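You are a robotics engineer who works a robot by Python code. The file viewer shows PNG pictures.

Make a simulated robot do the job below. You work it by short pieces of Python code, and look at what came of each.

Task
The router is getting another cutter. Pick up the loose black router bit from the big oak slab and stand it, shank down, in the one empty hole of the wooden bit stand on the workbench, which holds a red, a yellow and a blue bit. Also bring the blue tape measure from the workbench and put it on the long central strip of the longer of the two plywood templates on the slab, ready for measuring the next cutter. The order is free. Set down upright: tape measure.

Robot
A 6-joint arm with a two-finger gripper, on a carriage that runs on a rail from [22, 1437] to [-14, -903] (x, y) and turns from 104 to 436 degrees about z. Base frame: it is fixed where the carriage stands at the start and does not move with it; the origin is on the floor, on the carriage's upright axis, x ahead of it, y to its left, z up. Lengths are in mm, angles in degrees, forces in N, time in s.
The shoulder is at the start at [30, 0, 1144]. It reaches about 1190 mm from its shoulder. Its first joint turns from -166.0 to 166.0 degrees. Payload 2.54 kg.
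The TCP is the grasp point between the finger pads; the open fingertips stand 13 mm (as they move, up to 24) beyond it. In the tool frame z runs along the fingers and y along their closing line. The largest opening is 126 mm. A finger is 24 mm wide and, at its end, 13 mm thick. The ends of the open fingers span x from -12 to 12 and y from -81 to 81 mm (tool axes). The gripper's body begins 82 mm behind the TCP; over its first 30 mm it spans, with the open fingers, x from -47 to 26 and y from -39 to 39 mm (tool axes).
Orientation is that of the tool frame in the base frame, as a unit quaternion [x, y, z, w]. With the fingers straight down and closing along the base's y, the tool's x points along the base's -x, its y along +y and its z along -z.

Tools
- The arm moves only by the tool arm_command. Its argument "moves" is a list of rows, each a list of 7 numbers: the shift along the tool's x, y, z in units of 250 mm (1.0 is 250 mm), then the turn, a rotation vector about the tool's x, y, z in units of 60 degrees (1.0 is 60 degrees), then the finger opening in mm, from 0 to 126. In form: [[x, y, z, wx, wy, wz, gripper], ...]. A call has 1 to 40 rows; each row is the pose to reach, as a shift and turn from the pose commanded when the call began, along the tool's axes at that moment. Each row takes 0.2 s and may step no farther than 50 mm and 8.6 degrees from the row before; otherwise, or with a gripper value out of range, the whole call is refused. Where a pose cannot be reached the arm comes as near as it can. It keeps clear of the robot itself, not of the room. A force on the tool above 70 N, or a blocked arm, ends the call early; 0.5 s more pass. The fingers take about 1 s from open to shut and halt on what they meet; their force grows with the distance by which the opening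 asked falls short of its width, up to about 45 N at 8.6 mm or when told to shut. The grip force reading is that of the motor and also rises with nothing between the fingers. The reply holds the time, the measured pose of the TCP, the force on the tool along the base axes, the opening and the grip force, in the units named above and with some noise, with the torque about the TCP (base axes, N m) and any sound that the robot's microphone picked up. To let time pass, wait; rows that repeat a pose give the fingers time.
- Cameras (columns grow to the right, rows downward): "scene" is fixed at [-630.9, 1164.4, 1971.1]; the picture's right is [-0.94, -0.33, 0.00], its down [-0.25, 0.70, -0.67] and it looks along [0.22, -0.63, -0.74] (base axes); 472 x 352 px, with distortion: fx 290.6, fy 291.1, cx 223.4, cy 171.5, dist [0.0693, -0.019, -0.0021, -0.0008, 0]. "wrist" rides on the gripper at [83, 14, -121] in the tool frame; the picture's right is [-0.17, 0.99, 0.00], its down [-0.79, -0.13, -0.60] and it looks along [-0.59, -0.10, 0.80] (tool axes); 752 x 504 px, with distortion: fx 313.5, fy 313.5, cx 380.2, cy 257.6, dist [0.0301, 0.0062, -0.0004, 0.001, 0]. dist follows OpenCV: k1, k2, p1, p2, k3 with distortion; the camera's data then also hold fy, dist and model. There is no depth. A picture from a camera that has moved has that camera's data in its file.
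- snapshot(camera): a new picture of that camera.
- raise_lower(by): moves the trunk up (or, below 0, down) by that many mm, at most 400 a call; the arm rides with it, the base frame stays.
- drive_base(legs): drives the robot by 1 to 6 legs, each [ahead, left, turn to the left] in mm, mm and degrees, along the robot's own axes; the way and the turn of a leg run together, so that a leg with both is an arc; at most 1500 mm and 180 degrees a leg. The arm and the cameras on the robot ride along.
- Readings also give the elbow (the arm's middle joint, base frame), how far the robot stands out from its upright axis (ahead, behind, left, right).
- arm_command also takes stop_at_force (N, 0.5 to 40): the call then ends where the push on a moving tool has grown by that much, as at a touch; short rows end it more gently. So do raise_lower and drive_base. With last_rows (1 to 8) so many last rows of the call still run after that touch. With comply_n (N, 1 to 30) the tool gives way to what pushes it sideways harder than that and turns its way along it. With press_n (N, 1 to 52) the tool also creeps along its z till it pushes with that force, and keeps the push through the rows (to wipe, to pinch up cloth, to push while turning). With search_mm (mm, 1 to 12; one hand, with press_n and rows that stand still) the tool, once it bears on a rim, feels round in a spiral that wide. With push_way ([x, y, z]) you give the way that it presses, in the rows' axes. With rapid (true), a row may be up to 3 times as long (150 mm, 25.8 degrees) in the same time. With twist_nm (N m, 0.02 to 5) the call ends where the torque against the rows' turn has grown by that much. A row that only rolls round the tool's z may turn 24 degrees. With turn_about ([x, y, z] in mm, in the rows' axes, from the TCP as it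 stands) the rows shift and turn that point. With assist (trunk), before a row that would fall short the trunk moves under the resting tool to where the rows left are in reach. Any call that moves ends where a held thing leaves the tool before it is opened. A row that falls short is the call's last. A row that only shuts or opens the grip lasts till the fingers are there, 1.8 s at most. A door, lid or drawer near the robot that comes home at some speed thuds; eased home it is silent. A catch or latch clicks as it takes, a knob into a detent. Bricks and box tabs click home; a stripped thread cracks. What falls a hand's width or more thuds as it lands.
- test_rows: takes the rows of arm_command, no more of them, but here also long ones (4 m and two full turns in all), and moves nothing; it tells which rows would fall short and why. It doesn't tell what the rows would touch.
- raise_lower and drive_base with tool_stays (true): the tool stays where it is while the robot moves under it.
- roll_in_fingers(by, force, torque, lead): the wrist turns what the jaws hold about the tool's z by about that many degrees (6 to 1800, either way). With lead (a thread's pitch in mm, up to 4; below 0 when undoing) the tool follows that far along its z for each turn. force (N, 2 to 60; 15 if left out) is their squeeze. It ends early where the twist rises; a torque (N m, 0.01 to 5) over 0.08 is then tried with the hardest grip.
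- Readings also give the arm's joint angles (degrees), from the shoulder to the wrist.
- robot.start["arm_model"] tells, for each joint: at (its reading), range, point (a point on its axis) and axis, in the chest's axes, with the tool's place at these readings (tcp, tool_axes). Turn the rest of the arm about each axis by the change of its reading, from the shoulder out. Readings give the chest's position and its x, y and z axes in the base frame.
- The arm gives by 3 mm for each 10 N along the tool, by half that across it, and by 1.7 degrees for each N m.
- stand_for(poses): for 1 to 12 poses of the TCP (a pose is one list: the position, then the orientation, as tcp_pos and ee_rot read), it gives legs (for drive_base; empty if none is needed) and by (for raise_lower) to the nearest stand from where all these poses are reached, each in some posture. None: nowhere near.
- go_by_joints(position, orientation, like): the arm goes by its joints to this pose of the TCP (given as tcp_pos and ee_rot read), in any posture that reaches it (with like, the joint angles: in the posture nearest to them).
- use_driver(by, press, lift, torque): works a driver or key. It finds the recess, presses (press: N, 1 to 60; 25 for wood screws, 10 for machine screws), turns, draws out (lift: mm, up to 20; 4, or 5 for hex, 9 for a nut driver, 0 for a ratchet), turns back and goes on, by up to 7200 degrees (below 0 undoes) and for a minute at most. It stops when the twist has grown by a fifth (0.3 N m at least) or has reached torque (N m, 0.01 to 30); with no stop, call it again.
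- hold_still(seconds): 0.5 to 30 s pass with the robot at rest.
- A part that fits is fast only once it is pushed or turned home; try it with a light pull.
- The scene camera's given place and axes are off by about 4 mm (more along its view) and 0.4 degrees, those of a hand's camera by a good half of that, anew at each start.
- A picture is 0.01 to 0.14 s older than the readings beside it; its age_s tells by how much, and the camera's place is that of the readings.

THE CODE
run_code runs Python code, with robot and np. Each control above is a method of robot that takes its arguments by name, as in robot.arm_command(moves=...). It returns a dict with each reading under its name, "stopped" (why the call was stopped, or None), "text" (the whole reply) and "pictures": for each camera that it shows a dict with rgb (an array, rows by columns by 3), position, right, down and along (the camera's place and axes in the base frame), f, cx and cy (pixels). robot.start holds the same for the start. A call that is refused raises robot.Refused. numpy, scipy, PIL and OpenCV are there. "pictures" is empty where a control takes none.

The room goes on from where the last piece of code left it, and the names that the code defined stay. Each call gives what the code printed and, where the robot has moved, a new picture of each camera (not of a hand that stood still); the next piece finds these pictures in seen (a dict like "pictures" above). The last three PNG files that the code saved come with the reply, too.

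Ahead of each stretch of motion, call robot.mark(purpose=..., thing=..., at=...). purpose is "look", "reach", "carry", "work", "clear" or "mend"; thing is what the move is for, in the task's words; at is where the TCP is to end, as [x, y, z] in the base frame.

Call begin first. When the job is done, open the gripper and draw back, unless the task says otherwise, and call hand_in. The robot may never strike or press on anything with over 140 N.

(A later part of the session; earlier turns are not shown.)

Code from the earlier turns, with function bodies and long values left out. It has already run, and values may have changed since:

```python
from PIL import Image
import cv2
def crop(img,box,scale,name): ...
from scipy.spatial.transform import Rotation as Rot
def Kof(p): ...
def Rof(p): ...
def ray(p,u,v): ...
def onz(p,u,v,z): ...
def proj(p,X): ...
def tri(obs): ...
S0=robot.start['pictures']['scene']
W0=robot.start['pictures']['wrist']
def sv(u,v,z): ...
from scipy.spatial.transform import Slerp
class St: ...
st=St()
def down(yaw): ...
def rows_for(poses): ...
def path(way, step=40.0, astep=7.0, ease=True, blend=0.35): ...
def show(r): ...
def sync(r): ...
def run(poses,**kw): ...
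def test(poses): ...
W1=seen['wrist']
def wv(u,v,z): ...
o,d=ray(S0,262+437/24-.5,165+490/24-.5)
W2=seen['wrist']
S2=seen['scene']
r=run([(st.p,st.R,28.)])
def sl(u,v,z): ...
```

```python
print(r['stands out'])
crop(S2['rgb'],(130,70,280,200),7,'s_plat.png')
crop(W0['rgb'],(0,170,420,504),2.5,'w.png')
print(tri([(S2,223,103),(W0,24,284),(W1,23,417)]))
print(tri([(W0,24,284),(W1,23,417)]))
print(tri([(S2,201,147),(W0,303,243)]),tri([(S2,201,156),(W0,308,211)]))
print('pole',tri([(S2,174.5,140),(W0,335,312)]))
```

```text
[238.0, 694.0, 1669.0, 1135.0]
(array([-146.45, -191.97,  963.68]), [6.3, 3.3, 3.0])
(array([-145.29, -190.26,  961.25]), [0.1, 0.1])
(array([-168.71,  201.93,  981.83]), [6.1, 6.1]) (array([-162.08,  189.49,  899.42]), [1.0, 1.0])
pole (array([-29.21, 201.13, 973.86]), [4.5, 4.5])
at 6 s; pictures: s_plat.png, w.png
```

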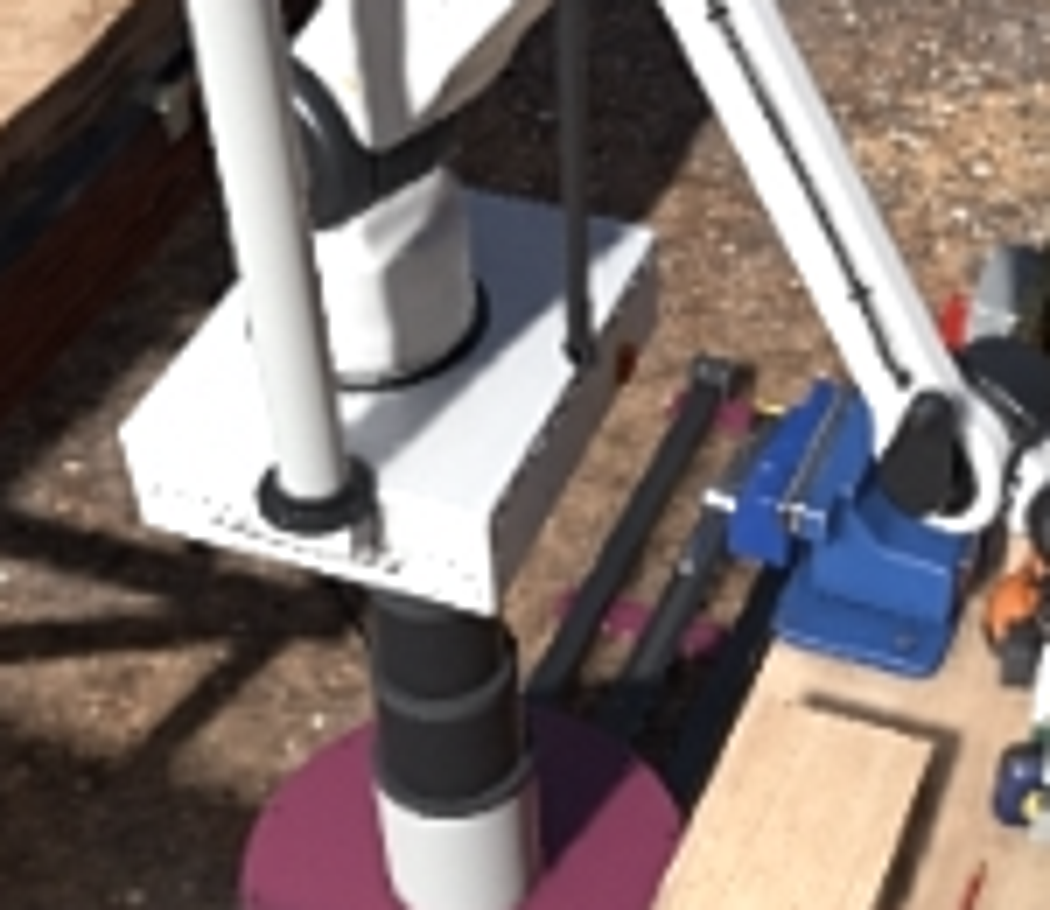

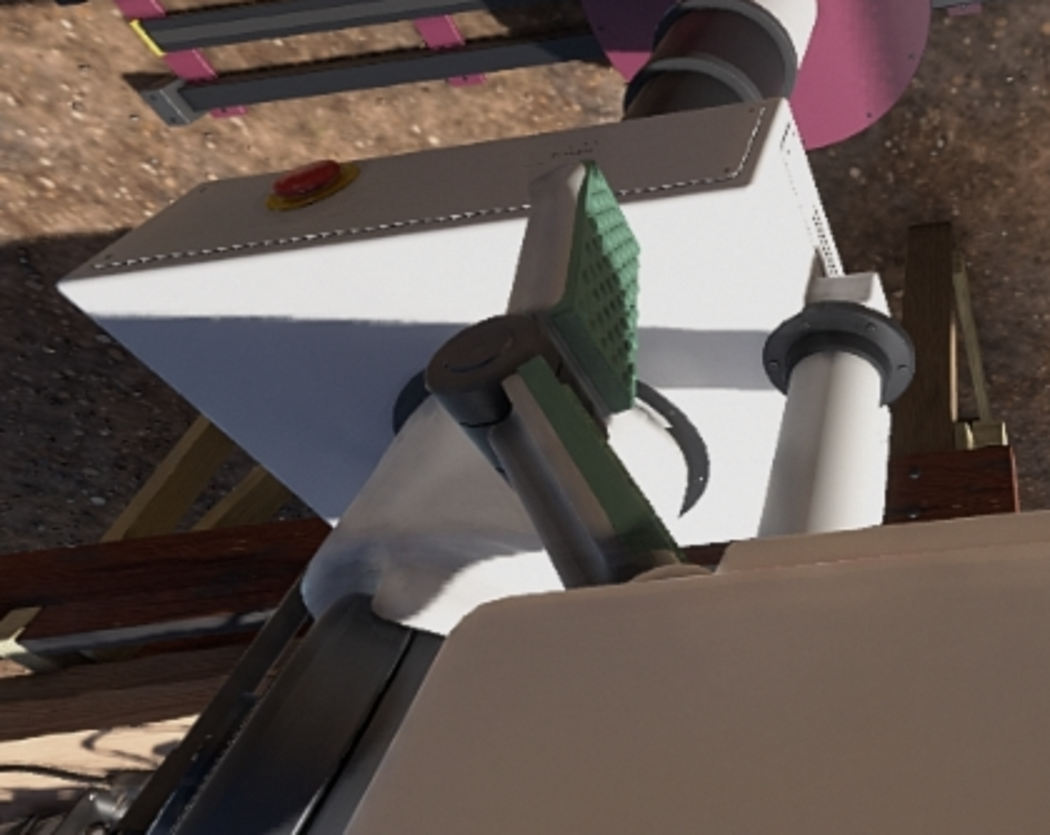

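```python
print('vise hub',tri([(S0,215+200/12-.5,110+373/12-.5),(W0,166,146)]))
robot.mark(purpose='carry',thing='blue tape measure',at=[780,-140,920])
r=run(path([([-585,254.5,1010],down(13),28),([-590,265,1110],down(75),28)],astep=8))
```

```text
vise hub (array([-288.1 ,   86.55,  955.94]), [4.8, 4.8])
{'stopped': None, 'time_s': 9.0, 'tcp_pos': [-591.9, 263.7, 1110.1], 'ee_rot': [-0.61, 0.792, 0.001, 0.002], 'force': [0.8, 0.2, -1.7], 'moment': [0.0, -0.04, 0.04], 'opening': 33.2, 'gripper_force': 34.6, 'joint angles': [-157.0, 28.0, 0.0, 117.8, -0.2, 90.1, 81.7], 'robot x, y, heading': [1.0, 2.2, 0.1], 'trunk travel left (down, up)': [-364.0, 126.0]}
["joints allow a turn about the tool's z of: [90.0, -250.0]"]
at 9 s; pictures: scene, wrist
```

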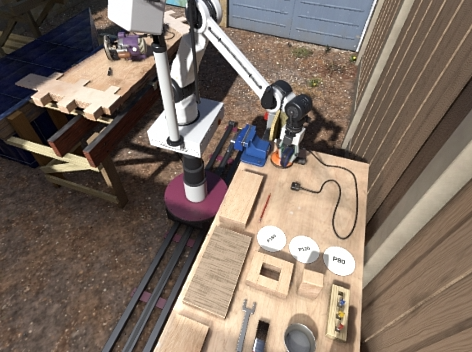

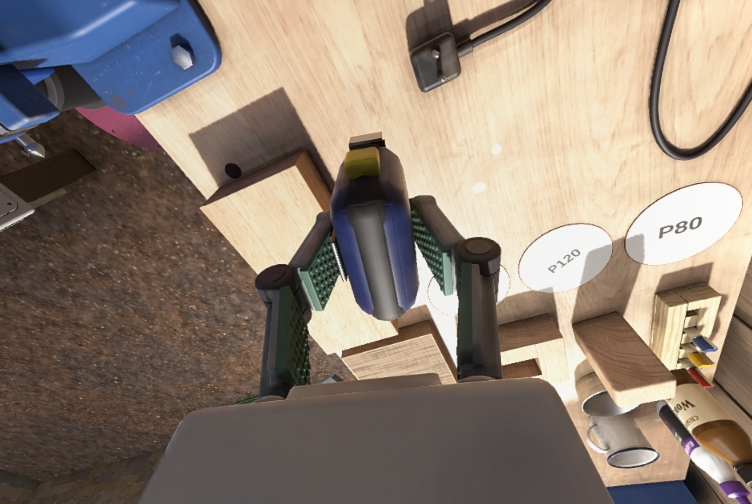

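```python
W3=seen['wrist'];S3=seen['scene']
crop(W3['rgb'],(560,260,752,504),5,'w_stand.png')
crop(S3['rgb'],(290,255,372,352),11,'s_stand.png')
r=robot.drive_base(legs=[[0,0,-165]]);show(r);sync(r);print(r['stands out'])
```

```text
{'stopped': None, 'time_s': 16.1, 'tcp_pos': [630.2, -150.0, 1110.9], 'ee_rot': [0.732, 0.681, -0.002, 0.0], 'force': [0.2, -0.6, -1.5], 'moment': [-0.02, 0.01, 0.0], 'opening': 33.2, 'gripper_force': 34.5, 'joint angles': [-156.9, 28.0, 0.0, 117.7, -0.1, 90.1, 81.8], 'robot x, y, heading': [-1.1, 2.8, -169.4], 'trunk travel left (down, up)': [-364.0, 126.0]}
[356.0, 647.0, 1136.0, 1659.0]
at 16 s; pictures: scene, wrist, w_stand.png, s_stand.png
```

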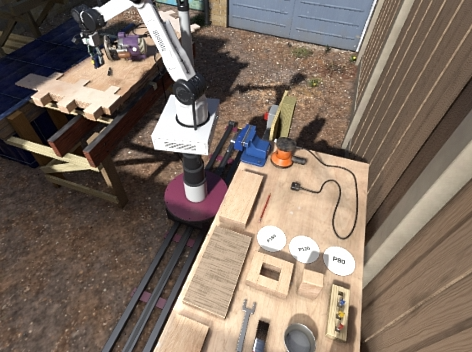

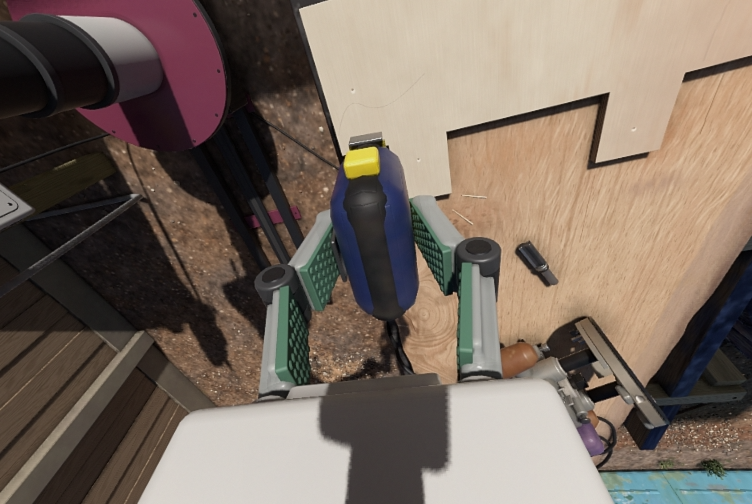

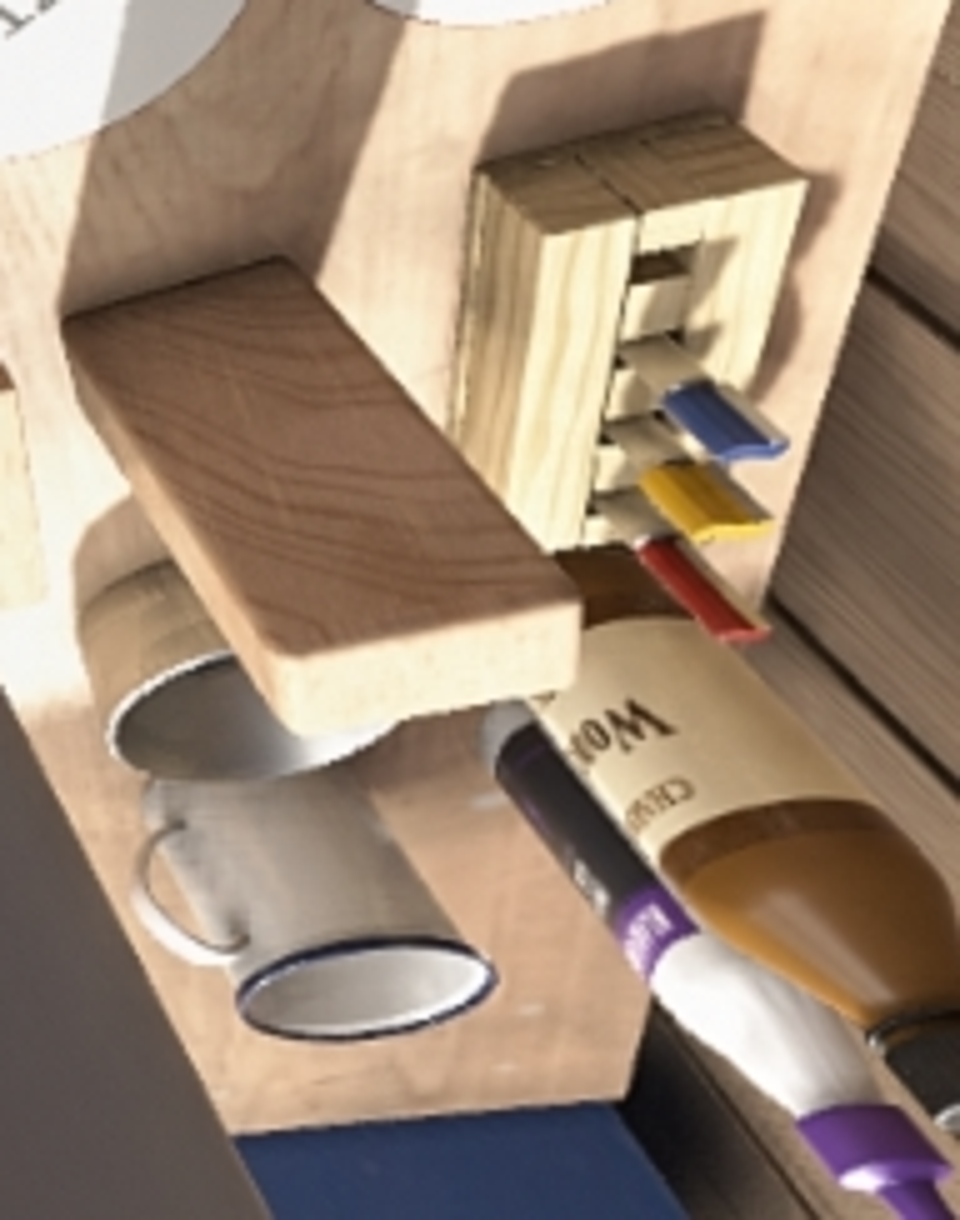

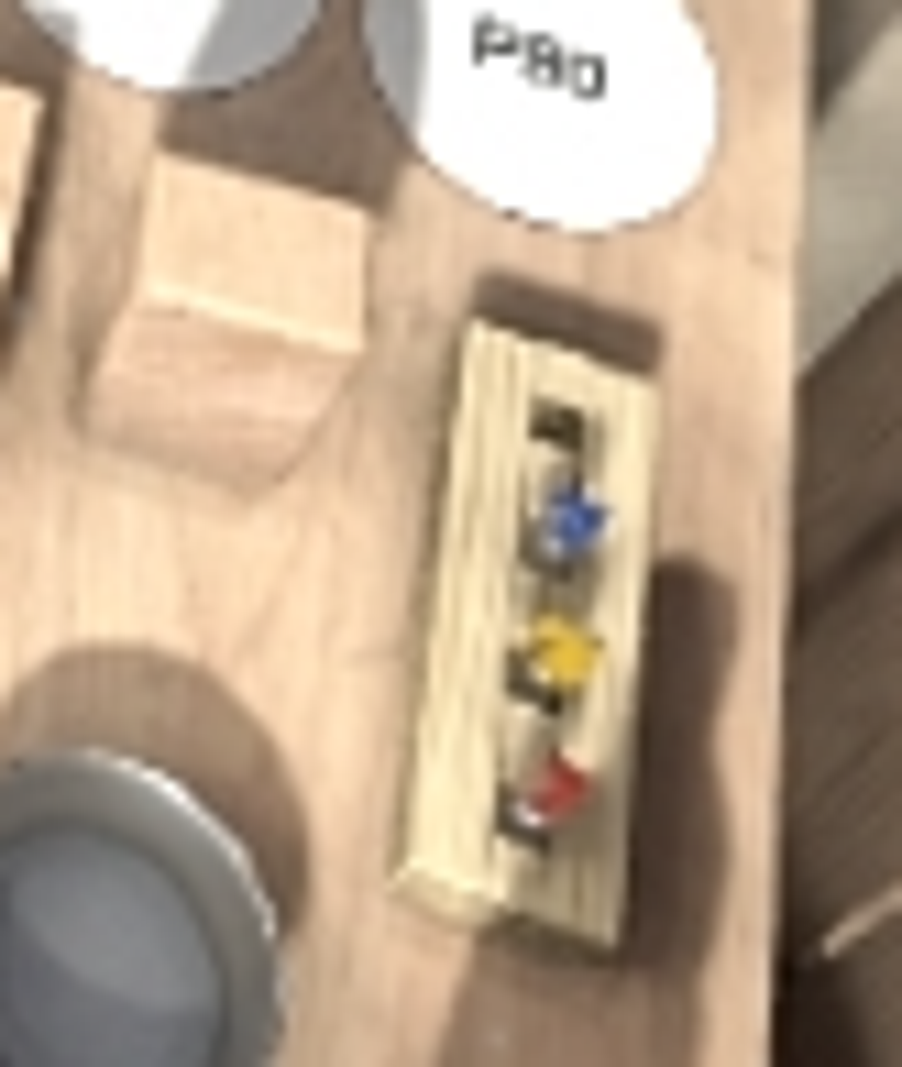

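```python
W4=seen['wrist'];S4=seen['scene']
crop(S4['rgb'],(110,0,220,70),10,'s_far.png')
crop(W4['rgb'],(495,225,575,300),12,'w_bit.png')
crop(W4['rgb'],(280,0,752,230),3,'w_t.png')
def ssl(u,v): return (S0,10+u/7-.5,10+v/7-.5)
print('c1',tri([ssl(697,682),(W4,299,8)]))
print('tab1 far',tri([ssl(715,530),(W4,451,194)]))
print('tab1 inner',tri([ssl(660,572),(W4,447,132)]))
print('tab2 far near',tri([ssl(557,493),(W4,596,163)]))
print('tab2 far far',tri([ssl(497,484),(W4,661,150)]))
print('tab2 root',tri([ssl(513,532),(W4,609,92)]))
print('bit',tri([ssl(695,455),(W4,523,245)]),tri([ssl(702,402),(W4,553,284)]))
```

```text
c1 (array([571.77, -48.74, 859.27]), [9.5, 9.5])
tab1 far (array([ 691.78, -265.64,  859.79]), [7.5, 7.5])
tab1 inner (array([ 695.19, -184.25,  863.76]), [5.1, 5.1])
tab2 far near (array([ 854.17, -255.03,  874.41]), [3.8, 3.8])
tab2 far far (array([ 925.34, -258.62,  867.67]), [1.3, 1.3])
tab2 root (array([ 851.2 , -181.2 ,  875.62]), [5.2, 5.2])
bit (array([ 782.14, -369.19,  863.36]), [9.1, 9.1]) (array([ 829.4 , -456.14,  865.34]), [9.6, 9.6])
at 16 s; pictures: s_far.png, w_bit.png, w_t.png
```

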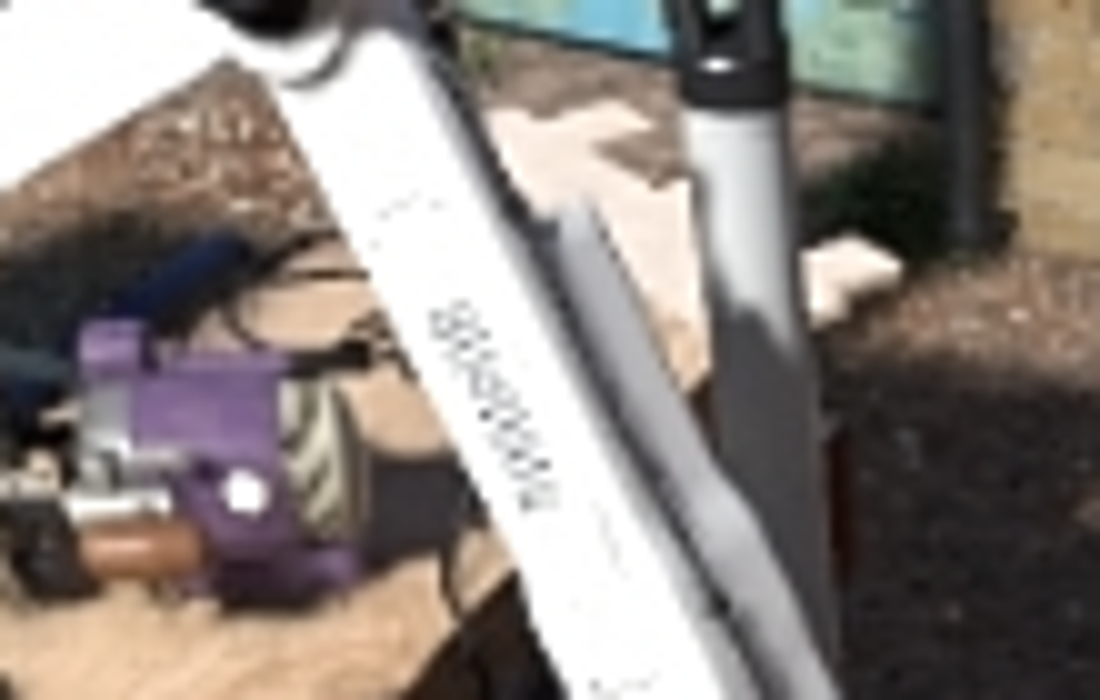

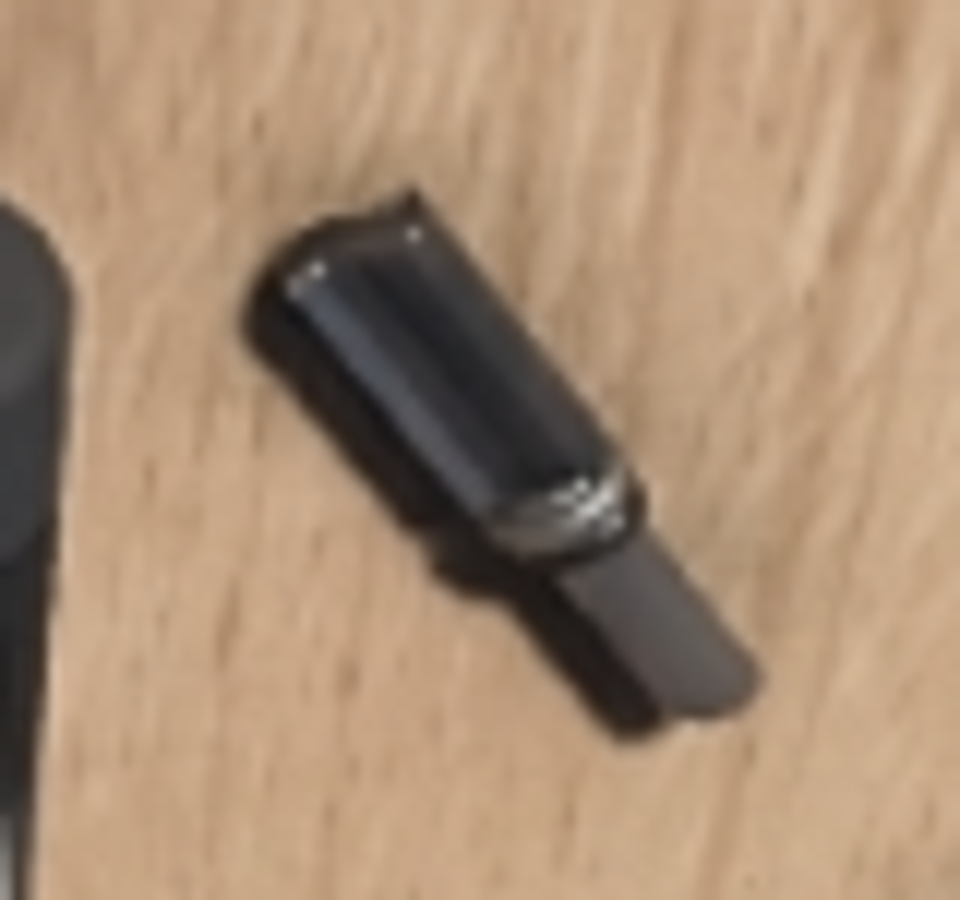

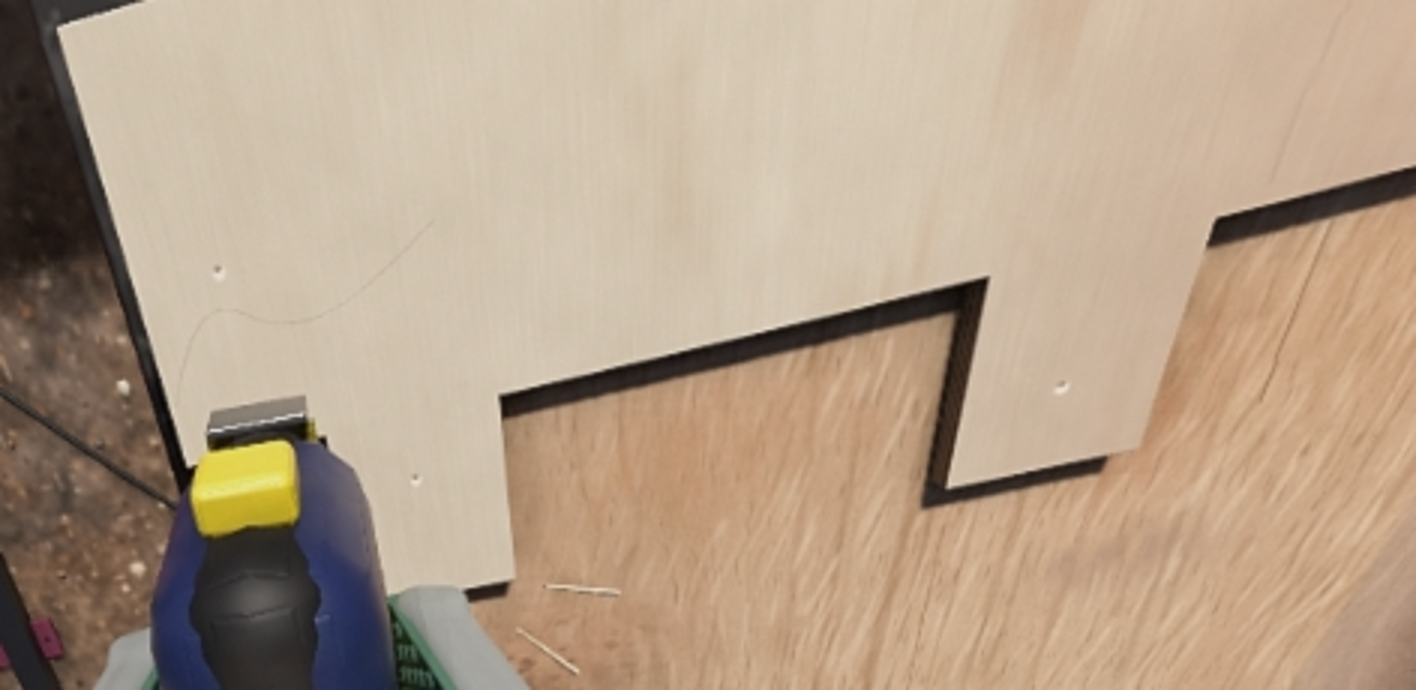

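```python
def ortho(p,xr,yr,z,res):
    xs=np.arange(xr[0],xr[1],res);ys=np.arange(yr[1],yr[0],-res)
    X,Y=np.meshgrid(xs,ys);P=np.stack([X.ravel(),Y.ravel(),np.full(X.size,float(z))],1)
    Xc=(P-p['position'])@Rof(p);x=Xc[:,0]/Xc[:,2];y=Xc[:,1]/Xc[:,2];k1,k2,p1,p2,k3=p['dist'];r2=x*x+y*y
    f=1+k1*r2+k2*r2**2+k3*r2**3
    u=p['f']*(x*f+2*p1*x*y+p2*(r2+2*x*x))+p['cx'];v=p['fy']*(y*f+p1*(r2+2*y*y)+2*p2*x*y)+p['cy']
    u[(Xc[:,2]<1)|(r2>3)]=-10
    return cv2.remap(p['rgb'],u.reshape(X.shape).astype('f4'),v.reshape(X.shape).astype('f4'),cv2.INTER_CUBIC)
def grid(im,xr,yr,res,stp):
    im=im.copy()
    for x in np.arange(np.ceil(xr[0]/stp)*stp,xr[1],stp):
        u=int((x-xr[0])/res);im[:,u]=im[:,u]*.6+np.array([0,100,100]);cv2.putText(im,str(int(x)),(u+2,12),0,.4,(255,255,0),1)
    for y in np.arange(np.ceil(yr[0]/stp)*stp,yr[1],stp):
        v=min(int((yr[1]-y)/res),len(im)-1);im[v]=im[v]*.6+np.array([0,100,100]);cv2.putText(im,str(int(y)),(2,v-2),0,.4,(255,255,0),1)
    return im
xr,yr=(400,1500),(-1800,150)
Image.fromarray(np.hstack([grid(ortho(p,xr,yr,868,2),xr,yr,2,100) for p in (S2,S4,W4)])).save('o.png')
```

```text
at 16 s; pictures: o.png
```

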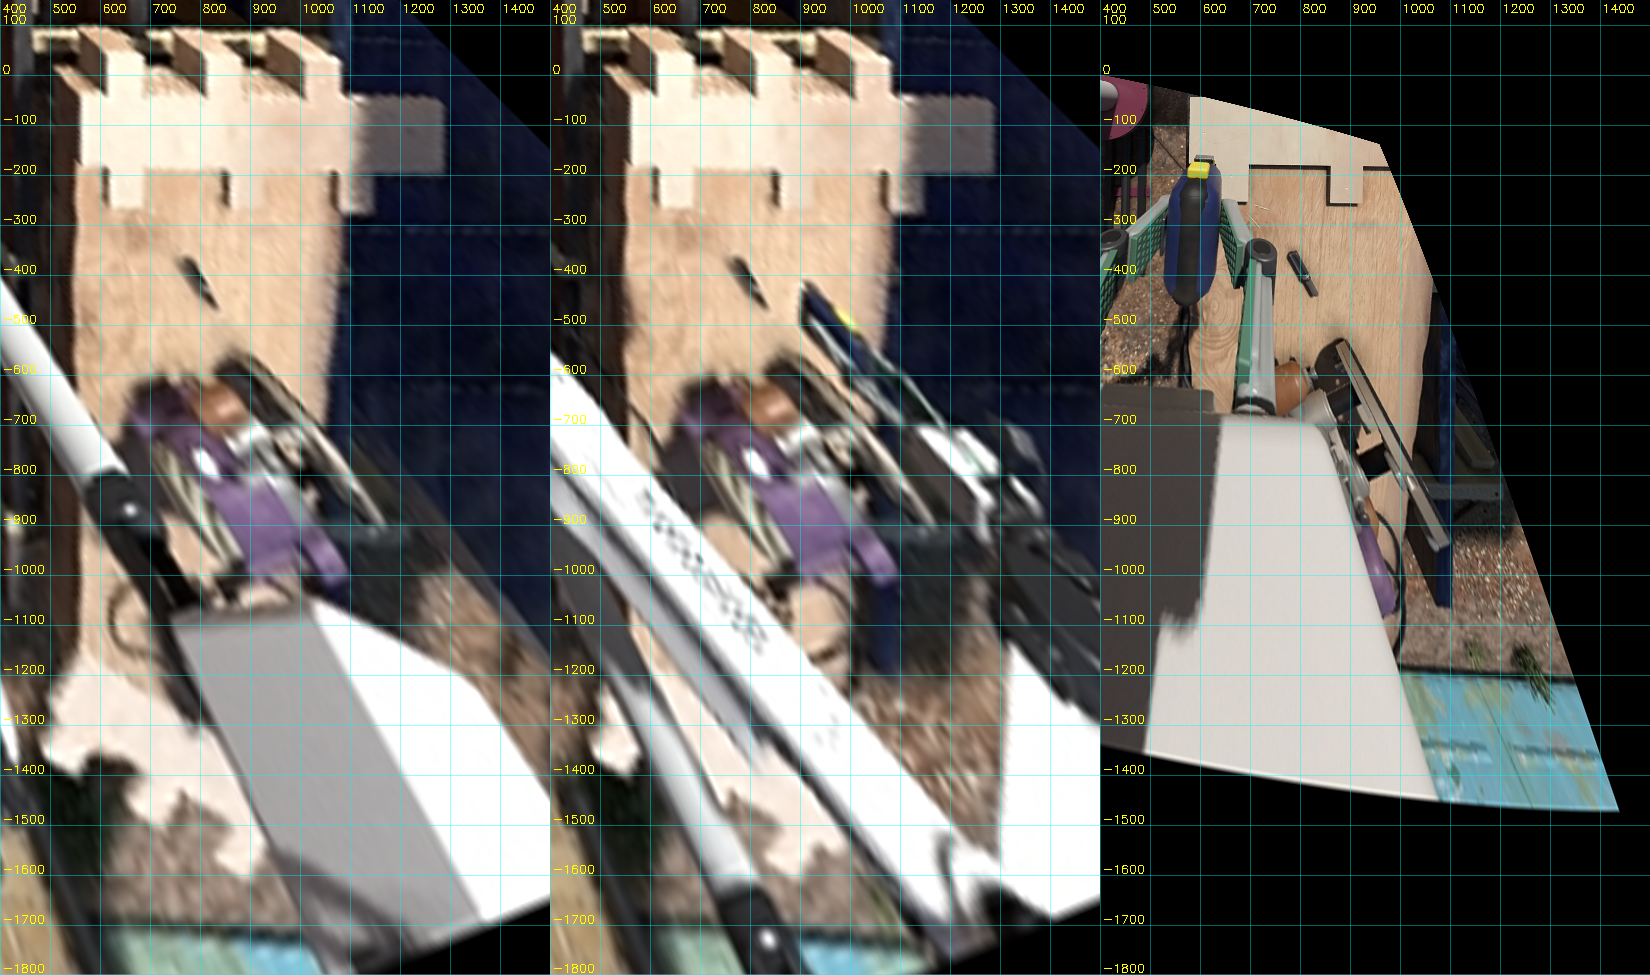

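```python
def a(u,v): return (S3,290+u/11-.5,255+v/11-.5)
def b(u,v): return (W3,560+u/5-.5,260+v/5-.5)
for n,o in dict(hole=[a(558,425),b(664,265)],c1=[a(472,318),b(542,237)],c2=[a(658,380),b(808,180)],blue=[a(580,515),b(755,448)],yel=[a(568,650),b(735,528)],red=[a(562,785),b(742,635)],
   blk1=[a(162,152),b(285,660)],blk2=[a(368,208),b(580,600)],blk3=[a(360,352),b(575,688)],blk4=[a(145,290),b(300,735)]).items(): print(n,*tri(o))
print('stand base',onz(*b(478,168),885),onz(*b(722,113),885))
print('bottle',onz(*b(600,560),885),'bench edge',onz(*b(950,0),885),onz(*b(765,600),885))
xr,yr=(-1050,-550),(350,1000)
Image.fromarray(np.hstack([grid(ortho(p,xr,yr,z,.8),xr,yr,.8,50) for p,z in ((S3,920),(W3,920))])).save('o.png')
print(r['chest position'],r['chest axes'],r['elbow'])
```

```text
hole [-888.24  672.95  914.74] [3.5, 3.5]
c1 [-859.18  647.84  914.82] [4.2, 4.2]
c2 [-916.43  648.31  915.83] [3.9, 3.9]
blue [-888.62  713.2   948.04] [2.8, 2.8]
yel [-888.07  753.26  947.91] [2.5, 2.5]
red [-886.51  794.29  957.8 ] [2.2, 2.2]
blk1 [-746.94  670.02 1002.05] [3.0, 3.0]
blk2 [-809.56  666.2  1001.95] [2.1, 2.1]
blk3 [-811.81  711.24 1001.57] [2.3, 2.3]
blk4 [-749.47  714.01 1000.8 ] [2.2, 2.2]
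stand base [-857.94  650.94  885.  ] [-915.59  653.14  885.  ]
bottle [-904.14  883.05  885.  ] bench edge [-960.6   629.63  885.  ] [-956.88  931.07  885.  ]
[0.6, 0.5, 1143.0] [[-0.9825, -0.1861, 0.0], [0.1861, -0.9825, -0.0001], [0.0, -0.0001, 1.0]] [174.8, -49.4, 1539.2]
at 16 s; pictures: o.png
```

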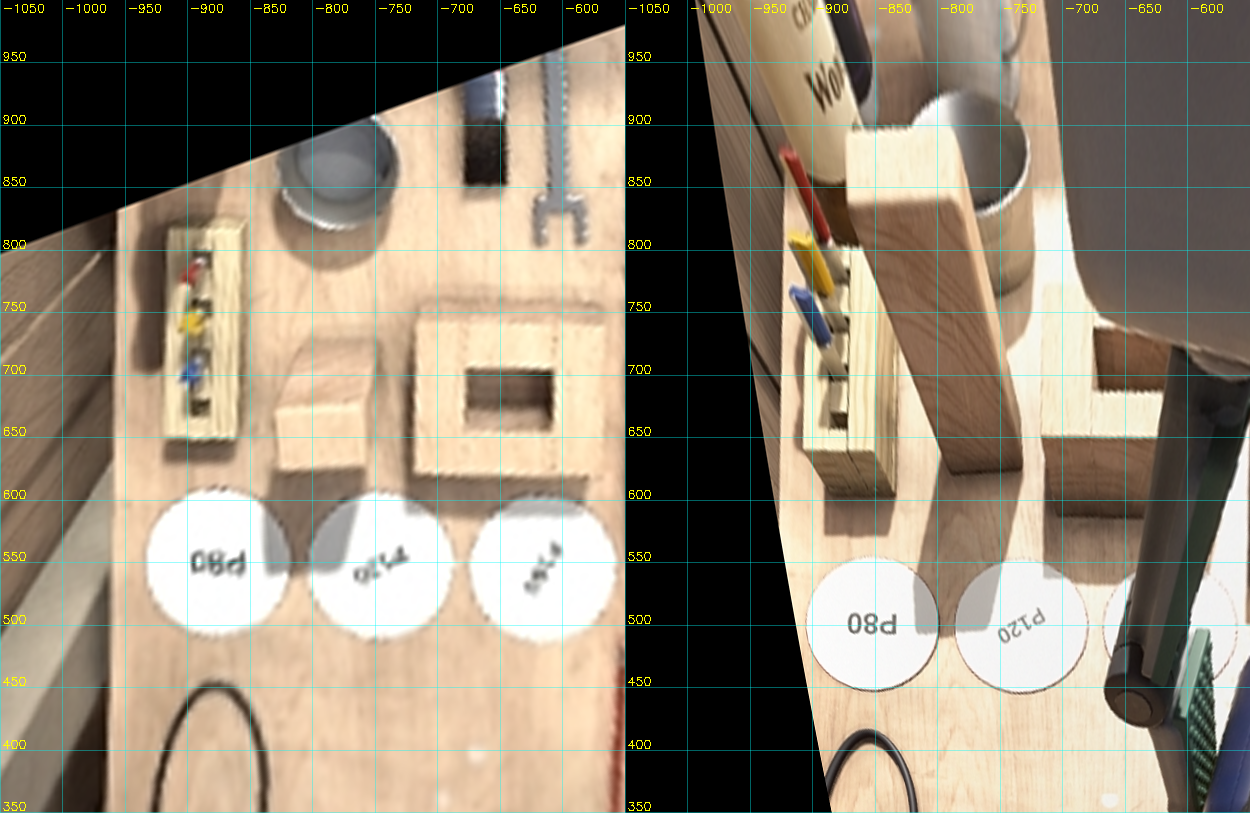

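```python
robot.mark(purpose='carry',thing='blue tape measure',at=[810,-113,915])
r=run(path([([790,-117,1050],down(-90),28),([810,-113,965],down(-90),28)],blend=.45))
W5=seen['wrist']
```

```text
{'stopped': None, 'time_s': 18.4, 'tcp_pos': [809.4, -112.2, 964.2], 'ee_rot': [0.706, 0.708, 0.001, -0.001], 'force': [1.0, -1.4, -2.0], 'moment': [0.01, 0.03, 0.02], 'opening': 33.2, 'gripper_force': 34.5, 'joint angles': [-161.9, 57.3, 0.0, 116.6, 0.1, 90.0, 82.5], 'robot x, y, heading': [-1.1, 2.8, -169.3], 'trunk travel left (down, up)': [-364.0, 126.0]}
["joints allow a turn about the tool's z of: [90.0, -250.0]"]
at 18 s; pictures: scene, wrist
```

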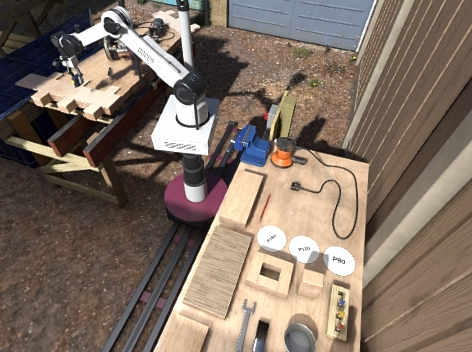

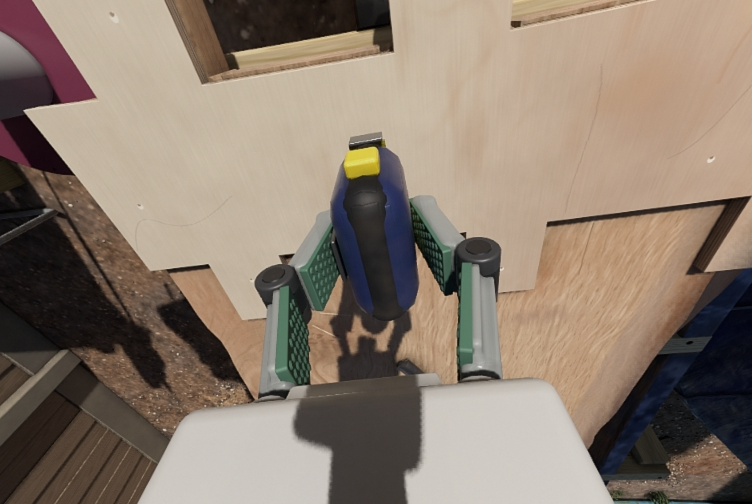

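```python
S5=seen['scene']
crop(S5['rgb'],(110,0,220,70),10,'s_far.png')
xr,yr=(400,1500),(-1800,150)
Image.fromarray(np.hstack([grid(ortho(p,xr,yr,868,2),xr,yr,2,100) for p in (S5,W5)])).save('o.png')
print(tri([(W4,299,8),(W5,24,109)]))
print(tri([(W4,280+218/3-.5,271/3-.5),(W5,139,206)]))
print(tri([(W4,280+1216/3-.5,218/3-.5),(W5,547,222)]))
print(tri([(W4,280+1143/3-.5,447/3-.5),(W5,534,289)]))
print(tri([(W4,280+990/3-.5,277/3-.5),(W5,466,232)]))
print([onz(W5,u,v,868) for u,v in [(202,84),(395,52),(511,28),(547,222),(283,255)]])
```

```text
(array([ 649.4,  -66.6, 1231.2]), [0.0, 0.0])
(array([ 649.4,  -66.6, 1231.2]), [0.0, 0.0])
(array([ 649.4,  -66.6, 1231.2]), [0.0, 0.0])
(array([ 649.4,  -66.6, 1231.2]), [0.0, 0.0])
(array([ 649.4,  -66.6, 1231.2]), [0.0, 0.0])
[array([461.58, -75.41, 868.  ]), array([656.93, -93.76, 868.  ]), array([ 763.97, -102.24,  868.  ]), array([ 812.78, -324.87,  868.  ]), array([ 450.66, -292.92,  868.  ])]
at 18 s; pictures: s_far.png, o.png
```

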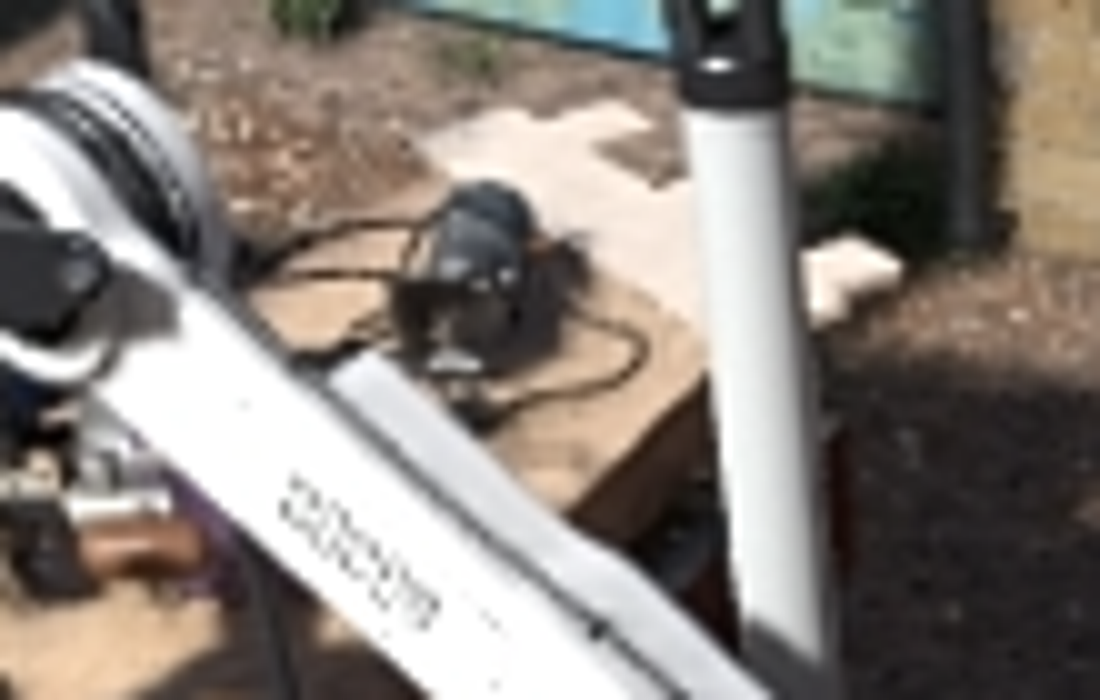

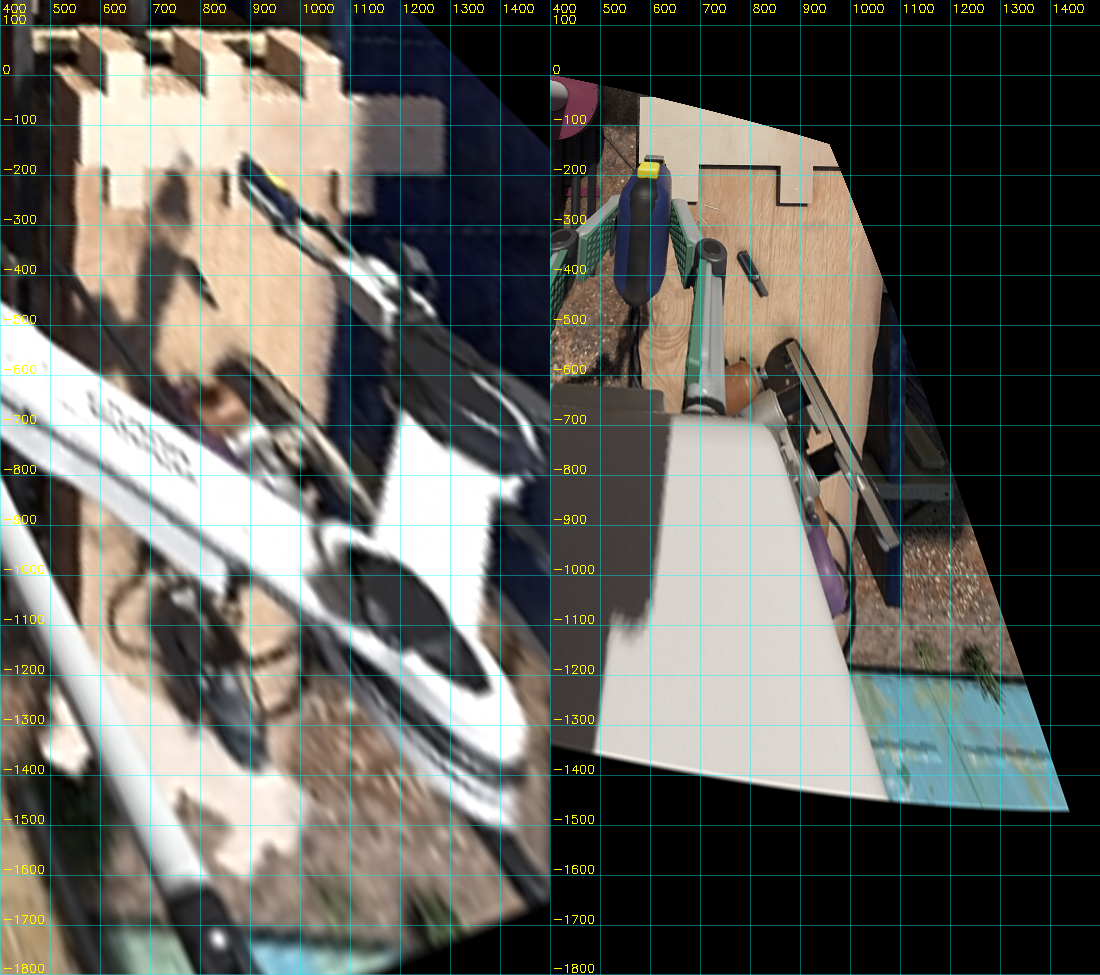

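```python
W5=seen['wrist']
print(tri([(W4,299,8),(W5,24,109)]))
print(tri([(W4,280+218/3-.5,271/3-.5),(W5,139,206)]))
print(tri([(W4,280+1216/3-.5,218/3-.5),(W5,547,222)]))
print(tri([(W4,280+1143/3-.5,447/3-.5),(W5,534,289)]))
print(tri([(W4,280+990/3-.5,277/3-.5),(W5,466,232)]))
print([onz(W5,u,v,868) for u,v in [(202,84),(395,52),(511,28),(547,222),(283,255)]])
```

```text
(array([575.9 , -40.86, 846.91]), [0.2, 0.2])
(array([ 605.46, -117.26,  848.4 ]), [0.1, 0.1])
(array([ 941.99, -188.31,  846.58]), [0.5, 0.5])
(array([ 940.44, -266.22,  848.15]), [0.1, 0.1])
(array([ 873.65, -187.8 ,  845.93]), [0.2, 0.2])
[array([710.83, -41.23, 868.  ]), array([828.22, -43.39, 868.  ]), array([892.54, -43.64, 868.  ]), array([ 931.64, -174.29,  868.  ]), array([ 714.22, -171.35,  868.  ])]
at 18 s; pictures: none, as the robot has not moved
```

```python
robot.mark(purpose='carry',thing='blue tape measure',at=[810,-114,899])
r=run(path([([810,-114,912],down(-90),28)],step=25))
r=run([([810,-114,912-3.*i],down(-90),28) for i in range(1,9)],stop_at_force=4)
```

```text
{'stopped': None, 'time_s': 19.7, 'tcp_pos': [809.5, -114.4, 912.9], 'ee_rot': [0.706, 0.708, 0.001, -0.001], 'force': [-0.8, 0.2, -1.7], 'moment': [-0.01, -0.01, 0.01], 'opening': 33.2, 'gripper_force': 34.5, 'joint angles': [-161.8, 61.1, 0.0, 121.0, 0.1, 90.0, 82.4], 'robot x, y, heading': [-1.1, 2.8, -169.3], 'trunk travel left (down, up)': [-364.0, 126.0]}
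["joints allow a turn about the tool's z of: [90.0, -250.0]"]
{'stopped': "stopped in row 7: the force on the tool changed by as much as was asked; the commanded pose now lies on the row's line, as far along as the tool got", 'time_s': 21.6, 'tcp_pos': [810.0, -115.4, 897.5], 'ee_rot': [0.706, 0.708, 0.001, -0.001], 'force': [0.3, -0.6, -2.2], 'moment': [0.01, 0.01, -0.01], 'opening': 33.2, 'gripper_force': 35.0, 'joint angles': [-161.8, 62.2, 0.0, 121.9, 0.1, 90.0, 82.4], 'robot x, y, heading': [-1.1, 2.8, -169.3], 'trunk travel left (down, up)': [-364.0, 126.0]}
["joints allow a turn about the tool's z of: [90.0, -250.0]", "stopped in row 7: the force on the tool changed by as much as was asked; the commanded pose now lies on the row's line, as far along as the tool got"]
at 22 s; pictures: scene, wrist
```

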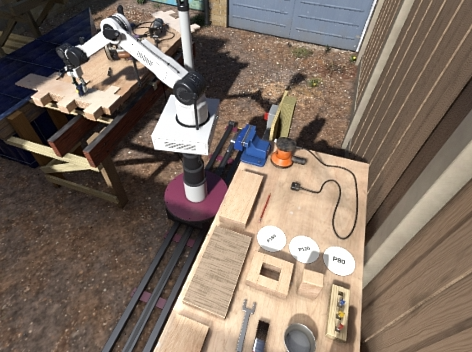

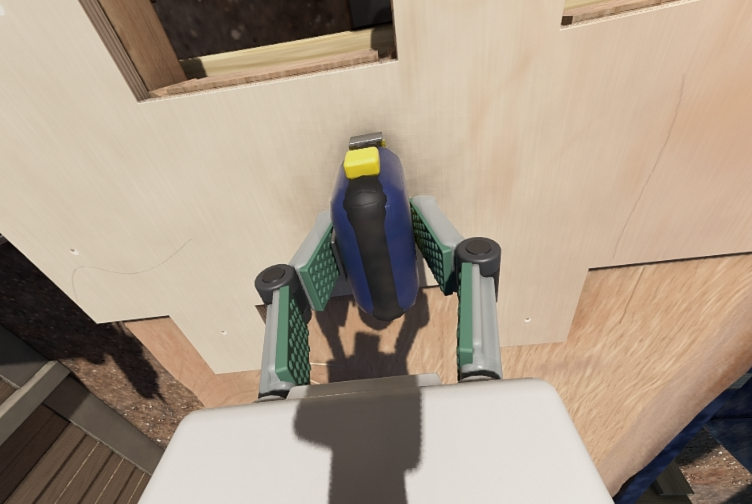

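```python
W6=seen['wrist']
def wb(u,v,z): return onz(W4,495+u/12-.5,225+v/12-.5,z)
for z in (843,847,851):
    A=wb(352,245,z);B=wb(715,700,z);C=wb(565,515,z);d=B-A
    print(z,A,B,C,np.linalg.norm(d),np.linalg.norm(C-A),np.degrees(np.arctan2(d[1],d[0])))
print('slab?',tri([(W4,280+548/3-.5,586/3-.5),(W5,311,312)]),tri([(W4,280+577/3-.5,671/3-.5),(W5,334,337)]))
print('cutter end',tri([(W4,495+352/12-.5,225+245/12-.5),(W5,404,366)]))
def tiltR(head,alpha):
    # fingers lean toward horizontal heading `head` by alpha from straight down; camera on the side the hand leans over (underside)
    s=np.array([np.cos(np.radians(head)),np.sin(np.radians(head)),0]);k=np.array([0,0,1.]);a_=np.radians(alpha)
    z=s*np.sin(a_)-k*np.cos(a_);x=-s*np.cos(a_)-k*np.sin(a_)
    return Rot.from_matrix(np.array([x,np.cross(z,x),z]).T)
crop(W5['rgb'],(290,290,450,390),7,'w.png')
```

```text
843 [ 794.01 -375.61  843.  ] [ 843.09 -464.37  843.  ] [ 821.84 -426.34  843.  ] 101.42667274698442 57.8625358054159 -61.058813117983945
847 [ 792.52 -372.43  847.  ] [ 841.09 -460.27  847.  ] [ 820.06 -422.63  847.  ] 100.38157565531021 57.2663221443607 -61.05881311798392
851 [ 791.03 -369.24  851.  ] [ 839.1  -456.17  851.  ] [ 818.29 -418.92  851.  ] 99.33647856363585 56.67010848330535 -61.05881311798392
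slab? (array([ 709.19, -265.81,  848.71]), [3.4, 3.4]) (array([ 720.35, -317.74,  841.63]), [2.7, 2.7])
cutter end (array([ 794.35, -374.45,  846.95]), [2.1, 2.1])
at 22 s; pictures: w.png
```

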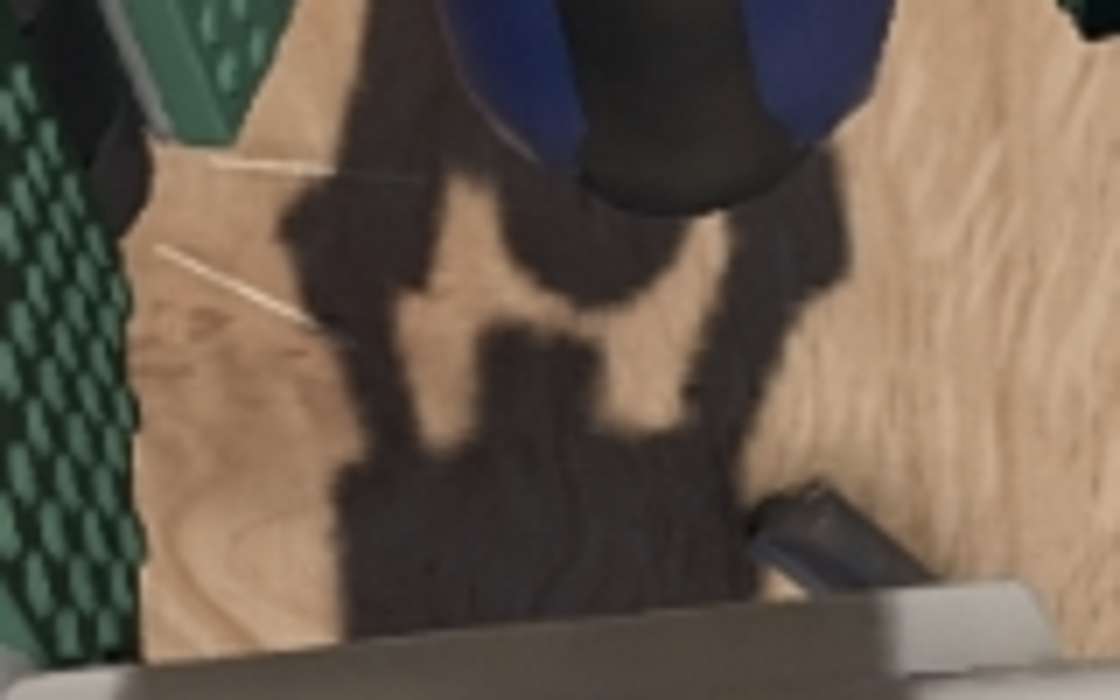

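```python
def toolcam(p,r):
    R=Rot.from_quat(r['ee_rot']).inv();q=dict(p);q['position']=R.apply(p['position']-np.array(r['tcp_pos']))
    for k in('right','down','along'):q[k]=R.apply(p[k])
    return q
TC=toolcam(W6,st.last);print(TC['position'])
def onx(p,u,v,x):
    o,d=ray(p,u,v);return o+d*(x-o[0])/d[0]
print('tip open125',onx(TC,527,191,12),'83',onx(TC,463,193,12),'65',onx(TC,442,195,12),'33',onx(TC,411,199,12))
Rg=tiltR(-61,30);G=np.array([806,-397,862.]);zt=Rg.apply([0,0,1])
pre=G-85*zt
way=[([810,-115,985],down(-90),62),([800,-250,1000],Slerp([0,1],Rot.concatenate([down(-90),Rg]))(.5),55),(pre,Rg,50)]
t=robot.test_rows(moves=rows_for(path(way)+path([(G,Rg,50)])[-1:]));print(t['text'])
if 'every row' in t['text']:
    robot.mark(purpose='clear',thing='blue tape measure',at=[810,-115,985])
    r=run([(st.p,st.R,62.)])
    ps=path(way);n=max(i for i,p in enumerate(ps) if p[0][1]>-135)+1
    r=run(ps[:n])
    robot.mark(purpose='reach',thing='black router bit',at=list(map(float,G)))
    r=run(ps[n:])
```

```text
[  86.2    13.64 -120.86]
tip open125 [12.   70.98 16.28] 83 [12.   43.26 24.17] 65 [12.   33.09 25.48] 33 [12.   17.43 26.29]
every row is in reach
{'stopped': None, 'time_s': 22.3, 'tcp_pos': [810.0, -115.4, 897.5], 'ee_rot': [0.706, 0.708, 0.001, -0.001], 'force': [-1.0, 0.6, 0.6], 'moment': [-0.02, 0.04, -0.01], 'opening': 60.1, 'gripper_force': 0.0, 'joint angles': [-161.8, 62.2, 0.0, 121.9, 0.1, 90.0, 82.4], 'robot x, y, heading': [-1.1, 2.8, -169.3], 'trunk travel left (down, up)': [-364.0, 126.0]}
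['mean force: [-0.17, -0.07, -0.39]', "joints allow a turn about the tool's z of: [90.0, -250.0]"]
{'stopped': None, 'time_s': 23.5, 'tcp_pos': [808.4, -123.8, 980.7], 'ee_rot': [0.706, 0.708, -0.002, 0.003], 'force': [0.1, -0.7, 0.1], 'moment': [-0.01, -0.02, 0.0], 'opening': 60.5, 'gripper_force': 1.3, 'joint angles': [-161.3, 56.2, 0.0, 115.1, -0.3, 89.8, 81.9], 'robot x, y, heading': [-1.1, 2.8, -169.3], 'trunk travel left (down, up)': [-364.0, 126.0]}
["joints allow a turn about the tool's z of: [90.0, -250.0]"]
{'stopped': None, 'time_s': 25.8, 'tcp_pos': [783.3, -359.8, 937.1], 'ee_rot': [0.491, 0.832, -0.132, 0.222], 'force': [-0.3, -0.4, -0.5], 'moment': [-0.02, -0.03, 0.0], 'opening': 48.3, 'gripper_force': 0.1, 'joint angles': [-151.0, 56.0, 0.0, 127.8, -21.5, 68.5, 46.9], 'robot x, y, heading': [-1.1, 2.8, -169.3], 'trunk travel left (down, up)': [-364.0, 126.0]}
["joints allow a turn about the tool's z of: [120.0, -220.0]"]
at 26 s; pictures: scene, wrist
```

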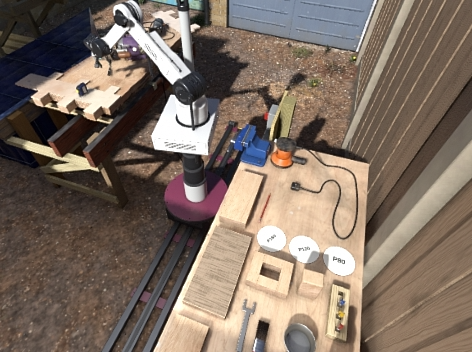

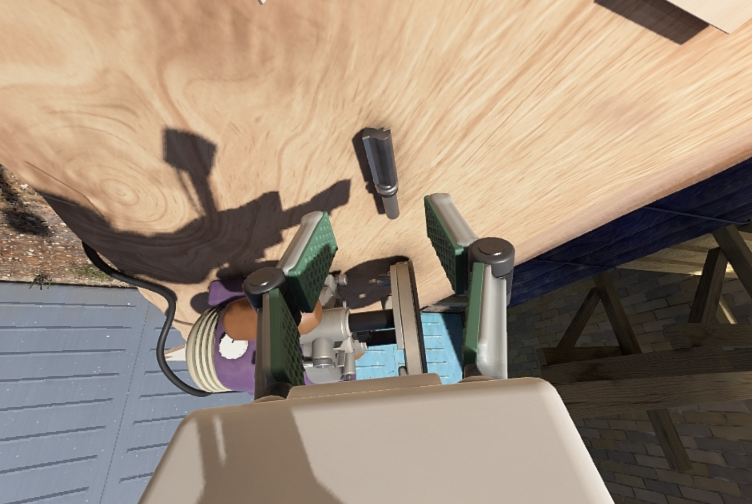

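```python
W7=seen['wrist'];S7=seen['scene'];r7=st.last
crop(W7['rgb'],(335,115,425,230),9,'w.png')
crop(S7['rgb'],(55,65,115,110),14,'s.png')
xr,yr=(760,880),(-490,-340)
Image.fromarray(np.hstack([grid(ortho(p,xr,yr,838,.2),xr,yr,.2,20) for p in (W4,W7)])).save('o.png')
```

```text
at 26 s; pictures: w.png, s.png, o.png
```

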